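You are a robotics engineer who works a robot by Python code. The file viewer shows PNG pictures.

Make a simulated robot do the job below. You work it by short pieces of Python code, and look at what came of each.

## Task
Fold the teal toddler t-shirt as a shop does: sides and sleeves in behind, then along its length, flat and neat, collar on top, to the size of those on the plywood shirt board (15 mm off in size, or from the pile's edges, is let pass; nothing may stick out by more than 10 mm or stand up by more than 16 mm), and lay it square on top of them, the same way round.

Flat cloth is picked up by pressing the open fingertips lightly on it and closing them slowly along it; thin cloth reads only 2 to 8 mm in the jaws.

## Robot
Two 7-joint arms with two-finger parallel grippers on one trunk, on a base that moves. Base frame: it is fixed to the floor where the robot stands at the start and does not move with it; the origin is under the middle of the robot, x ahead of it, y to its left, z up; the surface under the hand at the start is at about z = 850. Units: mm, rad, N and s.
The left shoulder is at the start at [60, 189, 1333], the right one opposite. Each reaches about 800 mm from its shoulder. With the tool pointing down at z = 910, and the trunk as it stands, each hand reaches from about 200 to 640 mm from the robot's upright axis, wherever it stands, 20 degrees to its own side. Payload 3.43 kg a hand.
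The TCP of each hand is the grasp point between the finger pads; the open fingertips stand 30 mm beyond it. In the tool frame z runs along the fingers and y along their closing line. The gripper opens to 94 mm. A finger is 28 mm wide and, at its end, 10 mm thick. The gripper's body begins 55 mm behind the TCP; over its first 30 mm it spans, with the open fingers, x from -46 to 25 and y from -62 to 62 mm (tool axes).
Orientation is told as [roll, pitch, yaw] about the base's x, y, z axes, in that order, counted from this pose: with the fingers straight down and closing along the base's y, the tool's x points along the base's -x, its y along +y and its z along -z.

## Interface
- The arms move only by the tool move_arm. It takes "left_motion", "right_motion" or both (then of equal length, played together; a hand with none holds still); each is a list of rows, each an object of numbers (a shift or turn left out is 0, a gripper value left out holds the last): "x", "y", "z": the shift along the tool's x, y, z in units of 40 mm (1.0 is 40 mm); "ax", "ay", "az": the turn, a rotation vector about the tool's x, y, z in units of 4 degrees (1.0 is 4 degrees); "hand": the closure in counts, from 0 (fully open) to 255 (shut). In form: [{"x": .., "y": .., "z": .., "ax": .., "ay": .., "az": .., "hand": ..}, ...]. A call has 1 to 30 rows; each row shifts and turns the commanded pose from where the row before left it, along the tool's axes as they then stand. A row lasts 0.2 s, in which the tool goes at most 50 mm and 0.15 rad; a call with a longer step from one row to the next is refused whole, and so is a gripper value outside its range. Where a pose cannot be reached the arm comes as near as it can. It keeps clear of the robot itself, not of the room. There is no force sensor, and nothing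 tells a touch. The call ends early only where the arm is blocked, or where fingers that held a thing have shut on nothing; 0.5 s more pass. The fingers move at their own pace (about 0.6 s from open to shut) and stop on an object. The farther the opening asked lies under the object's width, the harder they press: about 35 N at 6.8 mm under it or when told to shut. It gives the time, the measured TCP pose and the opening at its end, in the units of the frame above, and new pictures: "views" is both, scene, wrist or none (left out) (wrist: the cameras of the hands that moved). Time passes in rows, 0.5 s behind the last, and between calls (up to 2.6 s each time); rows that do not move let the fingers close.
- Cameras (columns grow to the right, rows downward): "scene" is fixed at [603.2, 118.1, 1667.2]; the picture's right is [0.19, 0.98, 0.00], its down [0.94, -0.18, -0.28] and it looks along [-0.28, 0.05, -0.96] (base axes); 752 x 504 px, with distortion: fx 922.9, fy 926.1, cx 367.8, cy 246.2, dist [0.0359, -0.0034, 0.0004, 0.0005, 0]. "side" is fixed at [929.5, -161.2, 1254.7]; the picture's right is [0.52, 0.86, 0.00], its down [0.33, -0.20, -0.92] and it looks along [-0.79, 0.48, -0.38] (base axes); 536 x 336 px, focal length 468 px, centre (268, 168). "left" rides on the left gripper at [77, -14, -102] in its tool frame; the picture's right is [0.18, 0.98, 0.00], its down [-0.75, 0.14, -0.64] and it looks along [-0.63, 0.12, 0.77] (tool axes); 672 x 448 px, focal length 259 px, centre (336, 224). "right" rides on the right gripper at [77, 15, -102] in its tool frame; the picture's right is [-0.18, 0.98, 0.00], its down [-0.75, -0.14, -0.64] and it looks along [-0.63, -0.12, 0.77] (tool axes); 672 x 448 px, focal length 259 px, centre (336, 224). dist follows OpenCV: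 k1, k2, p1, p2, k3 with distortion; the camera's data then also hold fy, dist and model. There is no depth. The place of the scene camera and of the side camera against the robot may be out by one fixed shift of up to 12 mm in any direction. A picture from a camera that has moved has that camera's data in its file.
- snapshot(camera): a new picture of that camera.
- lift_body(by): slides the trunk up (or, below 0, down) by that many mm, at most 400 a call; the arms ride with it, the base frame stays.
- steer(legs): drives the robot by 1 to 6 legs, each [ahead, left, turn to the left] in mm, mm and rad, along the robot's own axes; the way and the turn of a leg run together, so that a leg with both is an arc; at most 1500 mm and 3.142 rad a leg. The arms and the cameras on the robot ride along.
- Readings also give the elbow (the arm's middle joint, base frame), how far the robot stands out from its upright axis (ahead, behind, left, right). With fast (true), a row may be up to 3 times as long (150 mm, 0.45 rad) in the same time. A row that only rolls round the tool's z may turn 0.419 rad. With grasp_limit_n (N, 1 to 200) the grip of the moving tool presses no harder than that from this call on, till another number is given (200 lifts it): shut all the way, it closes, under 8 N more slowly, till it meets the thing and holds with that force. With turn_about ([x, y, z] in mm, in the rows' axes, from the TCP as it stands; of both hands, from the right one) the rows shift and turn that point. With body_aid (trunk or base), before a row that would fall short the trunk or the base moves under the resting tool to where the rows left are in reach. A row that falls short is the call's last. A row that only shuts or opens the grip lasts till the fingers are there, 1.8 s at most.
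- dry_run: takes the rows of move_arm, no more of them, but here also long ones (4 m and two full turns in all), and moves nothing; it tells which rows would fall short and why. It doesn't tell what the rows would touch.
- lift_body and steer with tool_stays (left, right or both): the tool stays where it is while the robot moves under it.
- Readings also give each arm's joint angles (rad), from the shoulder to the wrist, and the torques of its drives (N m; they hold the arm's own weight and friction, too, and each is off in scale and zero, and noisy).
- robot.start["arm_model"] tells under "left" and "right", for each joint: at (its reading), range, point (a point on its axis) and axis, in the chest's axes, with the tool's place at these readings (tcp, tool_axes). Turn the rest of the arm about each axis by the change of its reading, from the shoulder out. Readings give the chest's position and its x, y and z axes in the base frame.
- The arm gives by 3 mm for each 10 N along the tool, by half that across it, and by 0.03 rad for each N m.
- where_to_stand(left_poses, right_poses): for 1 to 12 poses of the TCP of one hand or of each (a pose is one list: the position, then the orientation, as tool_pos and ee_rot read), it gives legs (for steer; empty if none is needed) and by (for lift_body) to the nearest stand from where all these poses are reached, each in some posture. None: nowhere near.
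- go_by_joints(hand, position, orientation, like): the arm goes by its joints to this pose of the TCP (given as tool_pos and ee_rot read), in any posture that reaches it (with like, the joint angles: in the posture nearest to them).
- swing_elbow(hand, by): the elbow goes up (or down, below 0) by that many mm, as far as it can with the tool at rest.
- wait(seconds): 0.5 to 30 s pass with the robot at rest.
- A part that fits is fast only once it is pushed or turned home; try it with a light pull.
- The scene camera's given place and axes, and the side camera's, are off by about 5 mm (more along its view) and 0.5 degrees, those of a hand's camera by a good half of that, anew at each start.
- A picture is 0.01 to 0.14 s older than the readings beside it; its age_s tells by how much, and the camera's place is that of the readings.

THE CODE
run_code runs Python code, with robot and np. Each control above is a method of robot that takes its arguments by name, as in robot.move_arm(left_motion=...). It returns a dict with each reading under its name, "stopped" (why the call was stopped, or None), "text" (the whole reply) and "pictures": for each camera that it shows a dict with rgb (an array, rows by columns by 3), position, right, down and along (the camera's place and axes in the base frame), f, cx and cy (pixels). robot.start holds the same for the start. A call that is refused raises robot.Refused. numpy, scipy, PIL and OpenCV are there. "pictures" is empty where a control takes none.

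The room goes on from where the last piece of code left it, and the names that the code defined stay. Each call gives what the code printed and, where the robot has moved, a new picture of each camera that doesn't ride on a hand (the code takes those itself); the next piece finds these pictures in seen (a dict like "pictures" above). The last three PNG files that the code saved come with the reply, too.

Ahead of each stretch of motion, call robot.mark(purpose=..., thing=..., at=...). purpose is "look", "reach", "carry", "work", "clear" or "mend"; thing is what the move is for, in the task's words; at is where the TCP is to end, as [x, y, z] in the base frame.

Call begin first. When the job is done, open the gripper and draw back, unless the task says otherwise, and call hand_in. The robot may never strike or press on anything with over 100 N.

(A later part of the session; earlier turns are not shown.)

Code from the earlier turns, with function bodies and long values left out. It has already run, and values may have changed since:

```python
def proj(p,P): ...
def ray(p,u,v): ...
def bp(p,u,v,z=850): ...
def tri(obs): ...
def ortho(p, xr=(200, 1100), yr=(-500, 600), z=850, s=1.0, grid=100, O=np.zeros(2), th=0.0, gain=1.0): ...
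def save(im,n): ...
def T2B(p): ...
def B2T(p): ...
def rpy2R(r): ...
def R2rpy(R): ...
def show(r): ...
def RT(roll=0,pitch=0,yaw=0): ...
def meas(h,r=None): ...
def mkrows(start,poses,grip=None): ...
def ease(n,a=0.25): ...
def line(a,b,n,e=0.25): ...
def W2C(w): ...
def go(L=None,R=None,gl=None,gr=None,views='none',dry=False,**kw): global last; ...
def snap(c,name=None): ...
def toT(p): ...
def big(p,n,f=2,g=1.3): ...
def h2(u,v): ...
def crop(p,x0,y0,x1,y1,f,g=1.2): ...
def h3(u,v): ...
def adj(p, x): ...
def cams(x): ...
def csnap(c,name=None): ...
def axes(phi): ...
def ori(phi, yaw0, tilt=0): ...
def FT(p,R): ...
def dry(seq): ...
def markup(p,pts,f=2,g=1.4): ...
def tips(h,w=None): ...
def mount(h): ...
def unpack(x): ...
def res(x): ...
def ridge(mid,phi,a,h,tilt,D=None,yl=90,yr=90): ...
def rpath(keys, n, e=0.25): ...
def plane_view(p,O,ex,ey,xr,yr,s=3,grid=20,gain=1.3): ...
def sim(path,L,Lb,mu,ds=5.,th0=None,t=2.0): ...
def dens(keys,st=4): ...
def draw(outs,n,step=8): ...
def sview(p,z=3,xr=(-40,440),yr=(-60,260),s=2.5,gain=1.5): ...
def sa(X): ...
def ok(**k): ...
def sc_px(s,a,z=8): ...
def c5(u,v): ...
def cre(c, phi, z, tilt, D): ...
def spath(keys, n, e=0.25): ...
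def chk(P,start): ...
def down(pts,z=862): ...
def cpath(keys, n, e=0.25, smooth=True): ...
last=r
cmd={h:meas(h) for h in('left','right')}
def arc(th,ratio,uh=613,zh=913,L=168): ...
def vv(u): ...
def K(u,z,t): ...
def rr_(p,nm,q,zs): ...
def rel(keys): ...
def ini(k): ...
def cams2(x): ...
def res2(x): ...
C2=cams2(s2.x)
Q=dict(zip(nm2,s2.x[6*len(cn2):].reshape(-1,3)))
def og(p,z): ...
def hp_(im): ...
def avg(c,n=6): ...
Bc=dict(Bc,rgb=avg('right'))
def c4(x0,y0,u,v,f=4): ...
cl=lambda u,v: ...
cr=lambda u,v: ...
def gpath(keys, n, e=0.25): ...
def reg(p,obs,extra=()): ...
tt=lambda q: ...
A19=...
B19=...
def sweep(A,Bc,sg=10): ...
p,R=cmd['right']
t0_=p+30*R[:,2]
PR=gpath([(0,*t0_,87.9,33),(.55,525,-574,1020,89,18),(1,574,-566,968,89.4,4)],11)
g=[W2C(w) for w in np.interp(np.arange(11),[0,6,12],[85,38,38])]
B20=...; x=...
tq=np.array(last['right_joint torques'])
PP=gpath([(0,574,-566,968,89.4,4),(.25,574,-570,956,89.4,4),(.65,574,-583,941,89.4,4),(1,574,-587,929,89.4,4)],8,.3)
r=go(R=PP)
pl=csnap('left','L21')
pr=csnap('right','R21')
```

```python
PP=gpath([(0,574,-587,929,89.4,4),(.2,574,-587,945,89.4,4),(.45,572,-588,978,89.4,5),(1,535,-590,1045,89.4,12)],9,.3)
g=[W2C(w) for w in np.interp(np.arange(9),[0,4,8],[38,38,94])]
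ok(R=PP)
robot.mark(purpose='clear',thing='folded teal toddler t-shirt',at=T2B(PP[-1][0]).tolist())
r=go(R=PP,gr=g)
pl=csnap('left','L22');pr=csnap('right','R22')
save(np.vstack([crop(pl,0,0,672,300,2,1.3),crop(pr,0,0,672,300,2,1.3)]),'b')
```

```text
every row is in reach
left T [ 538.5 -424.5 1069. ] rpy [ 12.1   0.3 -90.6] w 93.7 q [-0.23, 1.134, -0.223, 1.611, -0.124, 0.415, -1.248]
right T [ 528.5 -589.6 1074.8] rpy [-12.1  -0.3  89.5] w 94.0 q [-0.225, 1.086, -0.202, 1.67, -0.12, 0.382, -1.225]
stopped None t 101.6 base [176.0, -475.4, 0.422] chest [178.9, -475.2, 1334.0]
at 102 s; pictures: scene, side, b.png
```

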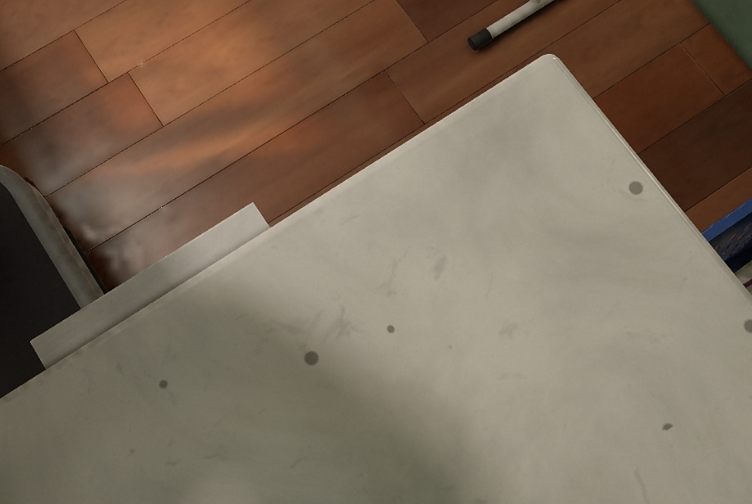

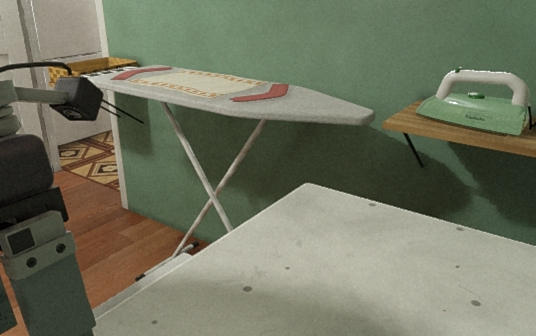

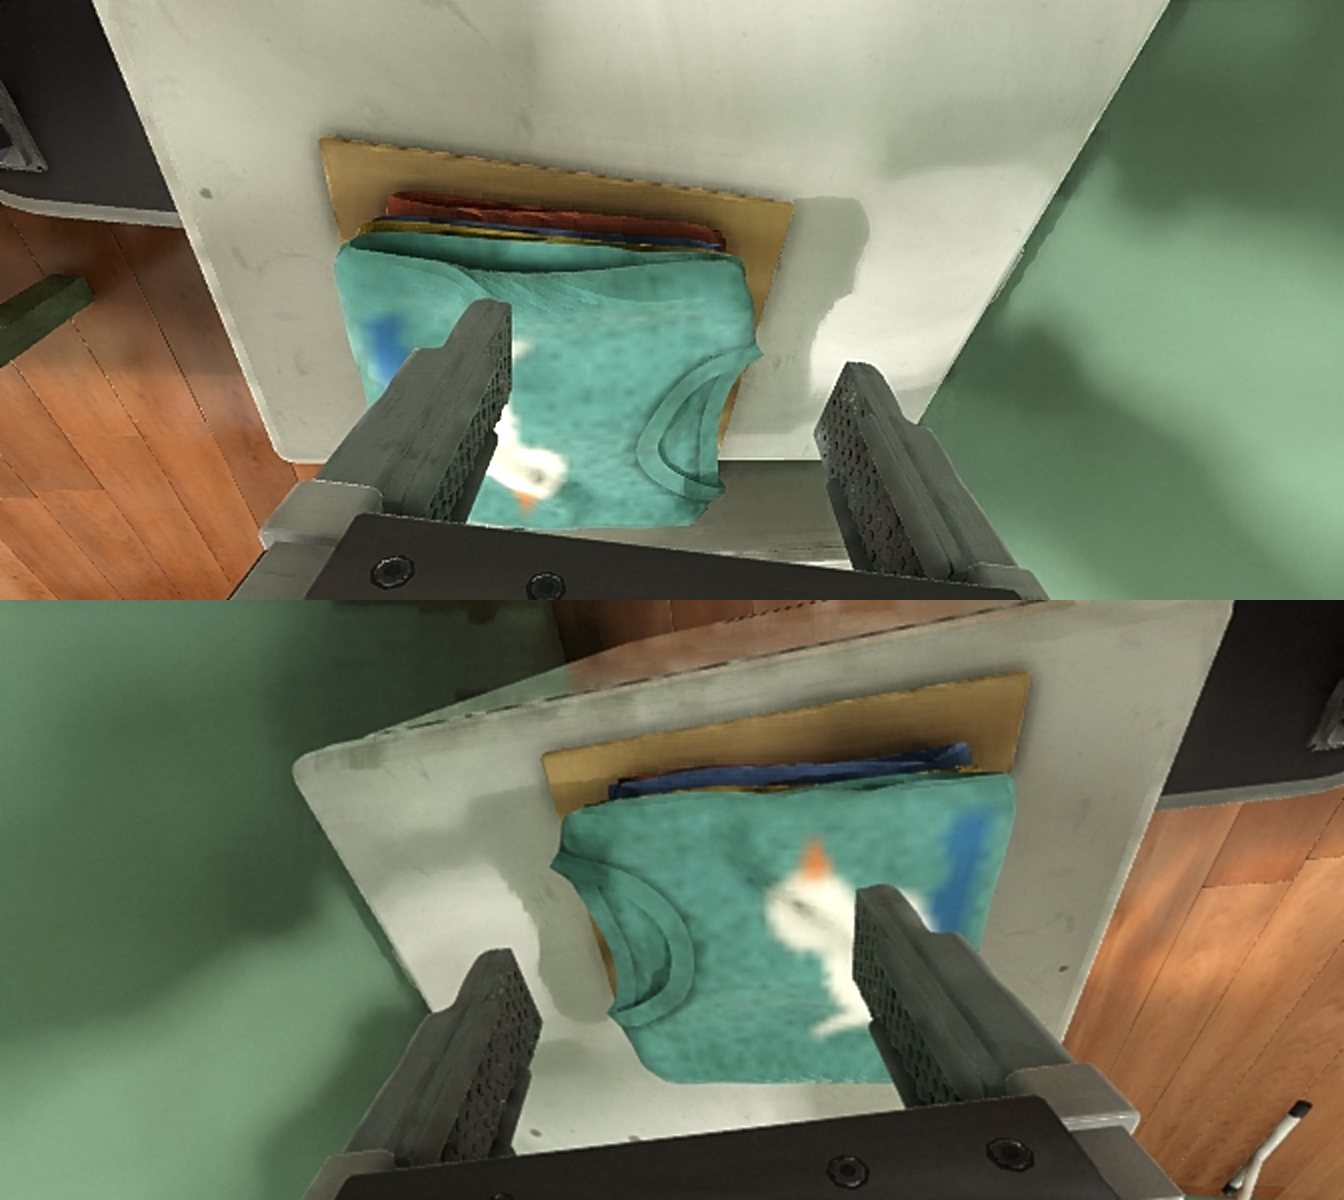

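```python
A22,x=reg(dict(pl,rgb=avg('left')),[(Q['bnl'],(320,139)),(Q['bfl'],(795,202)),(Q['dt'],(206,192))]); print(x)
B22,x=reg(dict(pr,rgb=avg('right')),[(Q['bnr'],(1030,72)),(Q['bfr'],(542,154)),(Q['dt'],(1063,368))]); print(x)
for nm,a,b in [('tipL',(763,353),(609,413)),('tipR',(726,489),(550,265)),('eye',(537,476),(800,306)),('beak',(528,503),(815,261)),('tail',(529,344),(812,434)),('shR',(700,521),(566,220)),('shL',(751,300),(645,469)),('neck',(637,445),(693,362))]:
    print(nm,tri([(A22,*h2(*a)),(B22,*h2(*b))]))
for nm,q in [('shoulder L low',(740,257)),('edge 560',(640,262)),('edge 500',(500,272)),('hem half 500',(500,240)),('crease L',(337,258)),('crease mid',(355,350))]: print(nm,[bp(A22,*h2(*q),z) for z in(922,928,932,938)])
for nm,q in [('R edge far',(600,202)),('R edge mid',(720,192)),('R edge 480',(900,176)),('crease R',(1010,177)),('crease mid',(990,300))]: print(nm,[bp(B22,*h2(*q),z) for z in(925,932,938,945)])
sweep(A22,B22,11)
save(np.hstack([ortho(C2['R2c'],(400,660),(-630,-400),z=912,s=3,grid=10,gain=1.1),ortho(A22,(400,660),(-630,-400),z=933,s=3,grid=10,gain=1.3)[:,:300],ortho(B22,(400,660),(-630,-400),z=937,s=3,grid=10,gain=1.4)[:,300:]]),'a')
save(np.hstack([crop(A22,150,80,410,280,3.4,1.3),crop(B22,260,50,520,250,3.4,1.4)]),'b')
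```

```text
[-1.4  0.4  1.3 -0.1 -0.1  0.1]
[-1.   1.5 -0.2 -0.  -0.1 -0.1]
tipL (array([ 628.4, -479.7,  926.6]), [array([-0.3, -0.1]), array([-0.3,  0.1])])
tipR (array([ 629.3, -580.5,  934. ]), [array([ 0., -0.]), array([ 0., -0.])])
eye (array([ 505.9, -553.2,  945.9]), [array([ 0.5, -0. ]), array([ 0.5, -0. ])])
beak (array([ 500. , -573.9,  946.7]), [array([-0.4, -0. ]), array([-0.5,  0. ])])
tail (array([ 502.1, -472.4,  941. ]), [array([0.3, 0. ]), array([0.3, 0. ])])
shR (array([ 611.6, -602.4,  941.3]), [array([-1.3, -0.4]), array([-1.9,  0.5])])
shL (array([ 607.7, -443.6,  939.9]), [array([1. , 0.2]), array([ 0.7, -0.2])])
neck (array([ 559.8, -528.4,  948.9]), [array([0.6, 0.1]), array([ 0.7, -0.1])])
shoulder L low [array([ 602.9, -429.4,  922. ]), array([ 600.4, -427.3,  928. ]), array([ 598.8, -426. ,  932. ]), array([ 596.3, -423.9,  938. ])]
edge 560 [array([ 553.3, -436.3,  922. ]), array([ 552.1, -434.1,  928. ]), array([ 551.2, -432.6,  932. ]), array([ 549.9, -430.3,  938. ])]
edge 500 [array([ 489.3, -446.6,  922. ]), array([ 489.6, -444.1,  928. ]), array([ 489.8, -442.4,  932. ]), array([ 490.1, -439.9,  938. ])]
hem half 500 [array([ 489.9, -432.1,  922. ]), array([ 490.2, -429.9,  928. ]), array([ 490.4, -428.5,  932. ]), array([ 490.7, -426.4,  938. ])]
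crease L [array([ 423.7, -446. ,  922. ]), array([ 425.6, -443.5,  928. ]), array([ 426.9, -441.9,  932. ]), array([ 428.9, -439.4,  938. ])]
crease mid [array([ 421.8, -490.5,  922. ]), array([ 423.7, -486.9,  928. ]), array([ 425.1, -484.5,  932. ]), array([ 427.1, -480.9,  938. ])]
R edge far [array([ 597.7, -604. ,  925. ]), array([ 594.8, -605.8,  932. ]), array([ 592.4, -607.3,  938. ]), array([ 589.5, -609.1,  945. ])]
R edge mid [array([ 540.4, -600.9,  925. ]), array([ 539.1, -602.7,  932. ]), array([ 538.1, -604.3,  938. ]), array([ 536.9, -606.1,  945. ])]
R edge 480 [array([ 465.7, -597.1,  925. ]), array([ 466.6, -599.1,  932. ]), array([ 467.3, -600.7,  938. ]), array([ 468.2, -602.7,  945. ])]
crease R [array([ 424.7, -591.1,  925. ]), array([ 426.8, -593.2,  932. ]), array([ 428.6, -595. ,  938. ]), array([ 430.6, -597.1,  945. ])]
crease mid [array([ 422.3, -538.4,  925. ]), array([ 424.4, -542. ,  932. ]), array([ 426.2, -545.1,  938. ]), array([ 428.3, -548.7,  945. ])]
    v:  -430  -440  -450  -460  -470  -480  -490  -500  -510  -520  -530  -540  -550  -560  -570  -580  -590  -600
620      949     .     .   931   931   957   959   924   920   920   932   927     .     .     .     .   938   940
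608        .   937   934   932   934   920   920   971   926   939   934   932   931     .   925   926   940   941
596        .     .   933   935   935   935   920   970   934   932   933   934   934   923   924   939   940   942
584        .     .   961   938   936   936   920   937   938   940   940   940   940   939   939   939   939   956
572      970     .   942   939   938   938   940   942   943   942   943   942   941   940   939   939   945   954
560      965   941     .   939   939   939   942   944   946   946   944   943   942   941   940   941   945   951
548      968     .     .   923   939   939   923     .   948   948   945   944   943   941   940   940   942   949
536      938     .   960   939   939   939   941   963   950   950   948   945   943   942   941   942   944   948
524      968   968     .     .   940   939   960     .   950   950   948   945   943   943   942   946   947   947
512      967   967     .     .   940   939   959   959   950   949   948   947   946   947   947   947   946   946
500      966   938     .   933   940     .   959     .   948   949   948   947   947   947   946   946   944   944
488      965   938     .     .     .     .     .     .     .     .   955   943   932     .   943   944   944     .
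476      939     .     .     .     .     .     .     .     .     .   953   941   932     .     .     .   943   943
464      959   959     .     .     .     .     .     .     .     .     .     .     .     .     .     .     .     .
452      957     .     .     .     .     .     .     .     .     .     .     .     .     .     .     .     .   955
440        .     .     .     .     .     .     .     .     .     .     .     .   921     .     .     .     .     .
428        .     .     .     .     .     .     .     .     .     .     .     .     .     .     .     .     .     .
at 102 s; pictures: a.png, b.png
```

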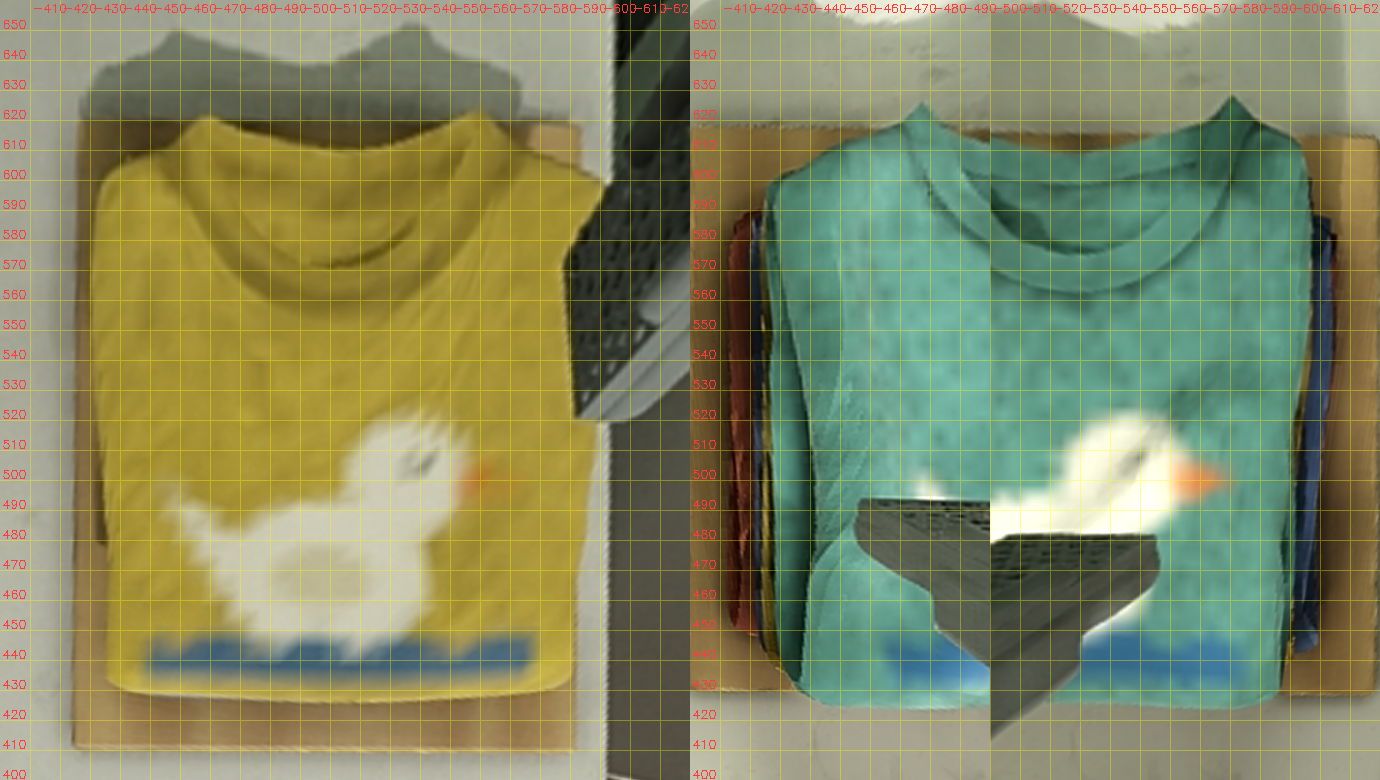

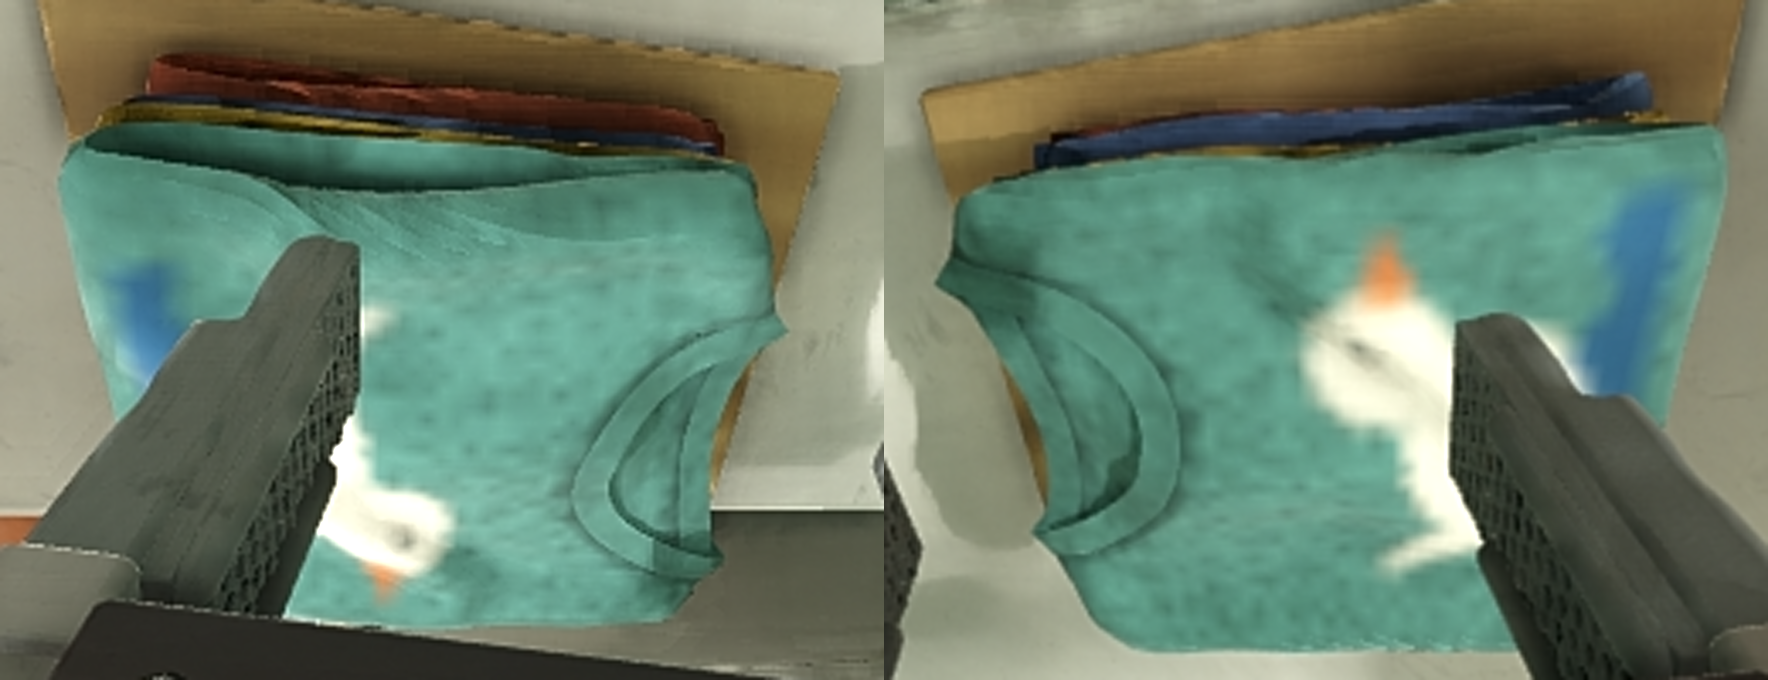

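```python
tl_=cmd['left'][0]+30*cmd['left'][1][:,2]; tr_=cmd['right'][0]+30*cmd['right'][1][:,2]
PL=gpath([(0,*tl_,-90.6,12),(1,478,-425,1110,-90.6,14)],6,.35); PR=gpath([(0,*tr_,89.4,12),(1,478,-600,1110,89.4,14)],6,.35)
ok(L=PL,R=PR)
robot.mark(purpose='clear',thing='folded teal toddler t-shirt',at=T2B(PL[-1][0]).tolist())
r=go(L=PL,R=PR)
pl=csnap('left','L23');pr=csnap('right','R23')
save(np.vstack([crop(pl,0,0,672,300,2,1.3),crop(pr,0,0,672,300,2,1.3)]),'b')
for p in(pl,pr): print([np.round((proj(p,Q[k])+.5)*2-.5) for k in('bnl','bfl','bnr','bfr','dt')])
```

```text
every row is in reach
left T [ 470.2 -424.2 1138.5] rpy [ 14.1   0.1 -90.6] w 93.7 q [-0.269, 0.803, -0.18, 1.983, -0.213, 0.304, -1.121]
right T [ 469.3 -599.2 1139.3] rpy [-13.8   0.   89.5] w 94.0 q [-0.243, 0.787, -0.168, 1.993, -0.202, 0.3, -1.129]
stopped None t 103.9 base [176.0, -475.4, 0.422] chest [178.6, -475.5, 1334.1]
[array([462., 129.]), array([823., 183.]), array([479., 399.]), array([750., 400.]), array([367., 175.])]
[array([869., 381.]), array([593., 386.]), array([892.,  99.]), array([520., 160.]), array([951., 341.])]
at 104 s; pictures: scene, side, b.png
```

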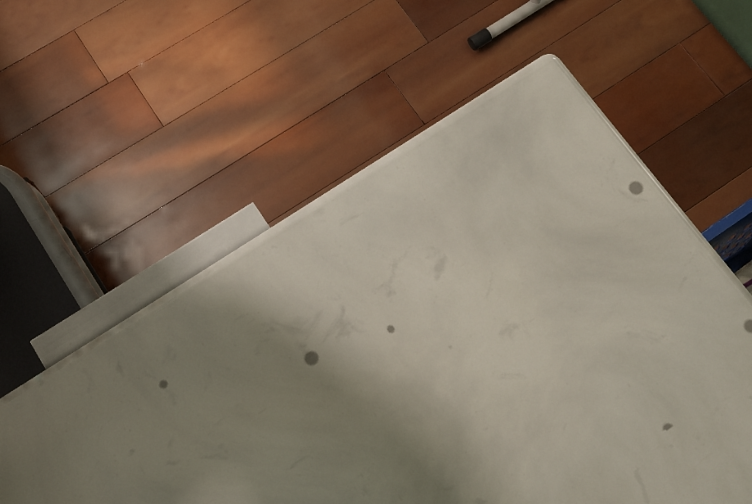

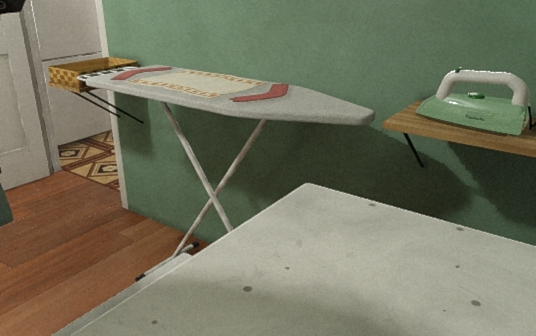

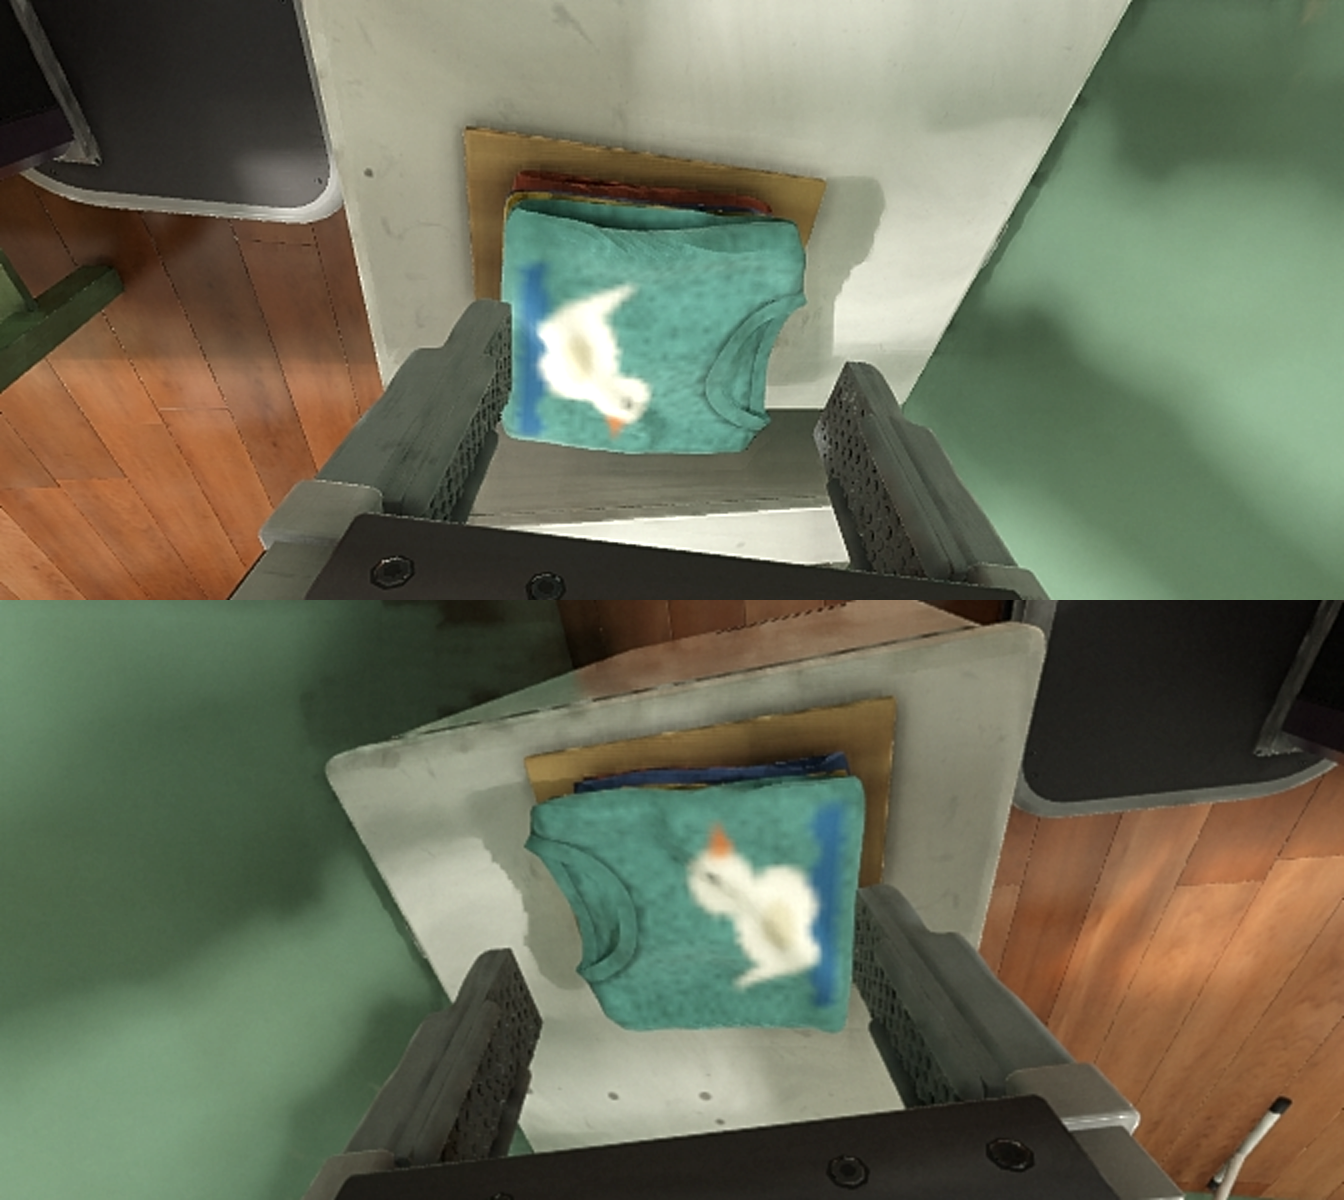

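```python
A23,x=reg(dict(pl,rgb=avg('left',8)),[(Q['bnl'],(465,127)),(Q['bfl'],(826,180)),(Q['dt'],(369,173))])
B23,x=reg(dict(pr,rgb=avg('right',8)),[(Q['bnr'],(896,98)),(Q['bfr'],(524,158))])
sweep(A23,B23,12)
for nm,a,b in [('tipL',(806,301),(576,370)),('tipR',(769,423),(525,245)),('bar L',(535,264),(824,406)),('bar R',(529,432),(833,205)),('crease L corner',(506,215),(845,428))]:
    print(nm,tri([(A23,*h2(*a)),(B23,*h2(*b))]))
save(np.hstack([ortho(A23,(400,660),(-630,-400),z=930,s=3,grid=10,gain=1.3),ortho(B23,(400,660),(-630,-400),z=938,s=3,grid=10,gain=1.4)]),'a')
```

```text
v:  -430  -440  -450  -460  -470  -480  -490  -500  -510  -520  -530  -540  -550  -560  -570  -580  -590  -600
620      920   936   931   928   927   928   927   927   970   927   926   928   929   929     .   923   943   946
608        .   935   931   928   933   933   933   933   927   928   928   930   931   936   937   923     .   946
596        .     .   931   934   934   935   934   934   934   932   930   932   933   936   938   939   939   942
584        .     .   940   937   936   936   937     .   938   941     .   935   938   938   939   939   940   941
572        .     .   940   938   937   938   940   942   944   944   942   941   940   939   939   939   944   941
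560      941     .   958   938   938   938   942   944   946   946   945   943   941   940   939   940   942   941
548        .   945     .   939   938   938   941   944   948   948   946   944   942   941   940   940   941   940
536      924     .     .   939   938   939   940   945   949   949   947   944   943   942   940   942   942   940
524      936   935     .   965   939   938   940   945   949   949   947   945   943   943   945   946   944   944
512      936   936     .     .   939   938   938   962   949   949   947   946   946   947   947   947   944   944
500      937   937     .     .   939   939   940   946   948   948   948   947   947   947   946   946   941   941
488      958   936     .   942   939   939   942   945   947   948   948   947   945   943   942   944   941   940
476      936   937     .   942   940   940   941   944   946   949   948   941   940   940   941   944   941   940
464      956     .     .   942   941   942   943   945   946   947   941   939   939   939   940   943   935   935
452      933   932   946   945   943   945   947   946   944   966   939   939   939   939   941   935   934   934
440      956   932     .   947   946   945   947   947   965   966   968   965   941   940   940   934   933   933
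428        .     .     .     .   924   924   920     .     .     .   971   960   952   943   934   924   932   932
tipL (array([ 629. , -480.5,  925.8]), [array([-0.2, -0.1]), array([-0.2,  0.1])])
tipR (array([ 627.5, -581.4,  935.9]), [array([-0.4, -0.1]), array([-0.5,  0.2])])
bar L (array([ 443.1, -459.4,  946.7]), [array([-0.4, -0. ]), array([-0.3,  0. ])])
bar R (array([ 439.1, -584.3,  938. ]), [array([-0.6,  0. ]), array([-0.7,  0.1])])
crease L corner (array([ 429. , -436.7,  941.9]), [array([-0.3, -0. ]), array([-0.2, -0. ])])
at 104 s; pictures: a.png
```

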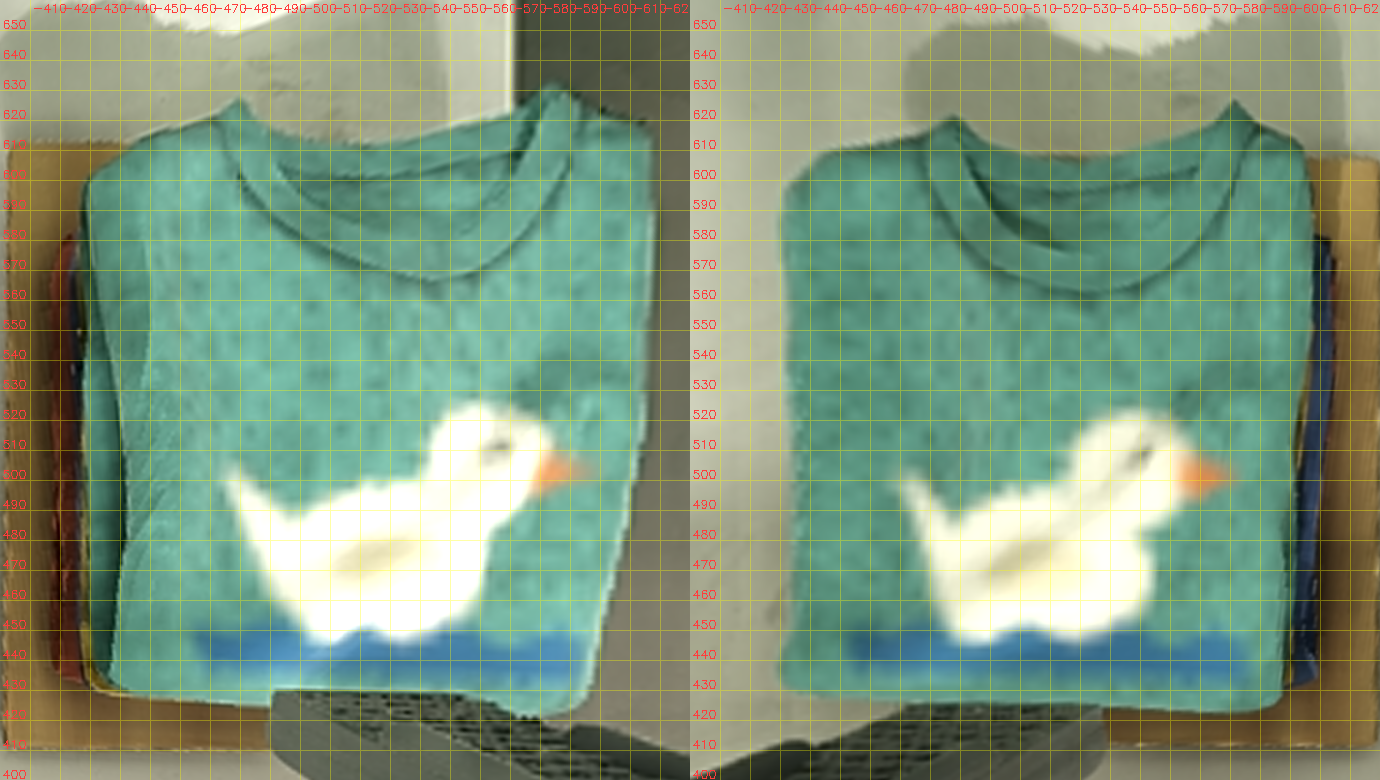

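Request:
hand_in()

```text
Handed in.
```

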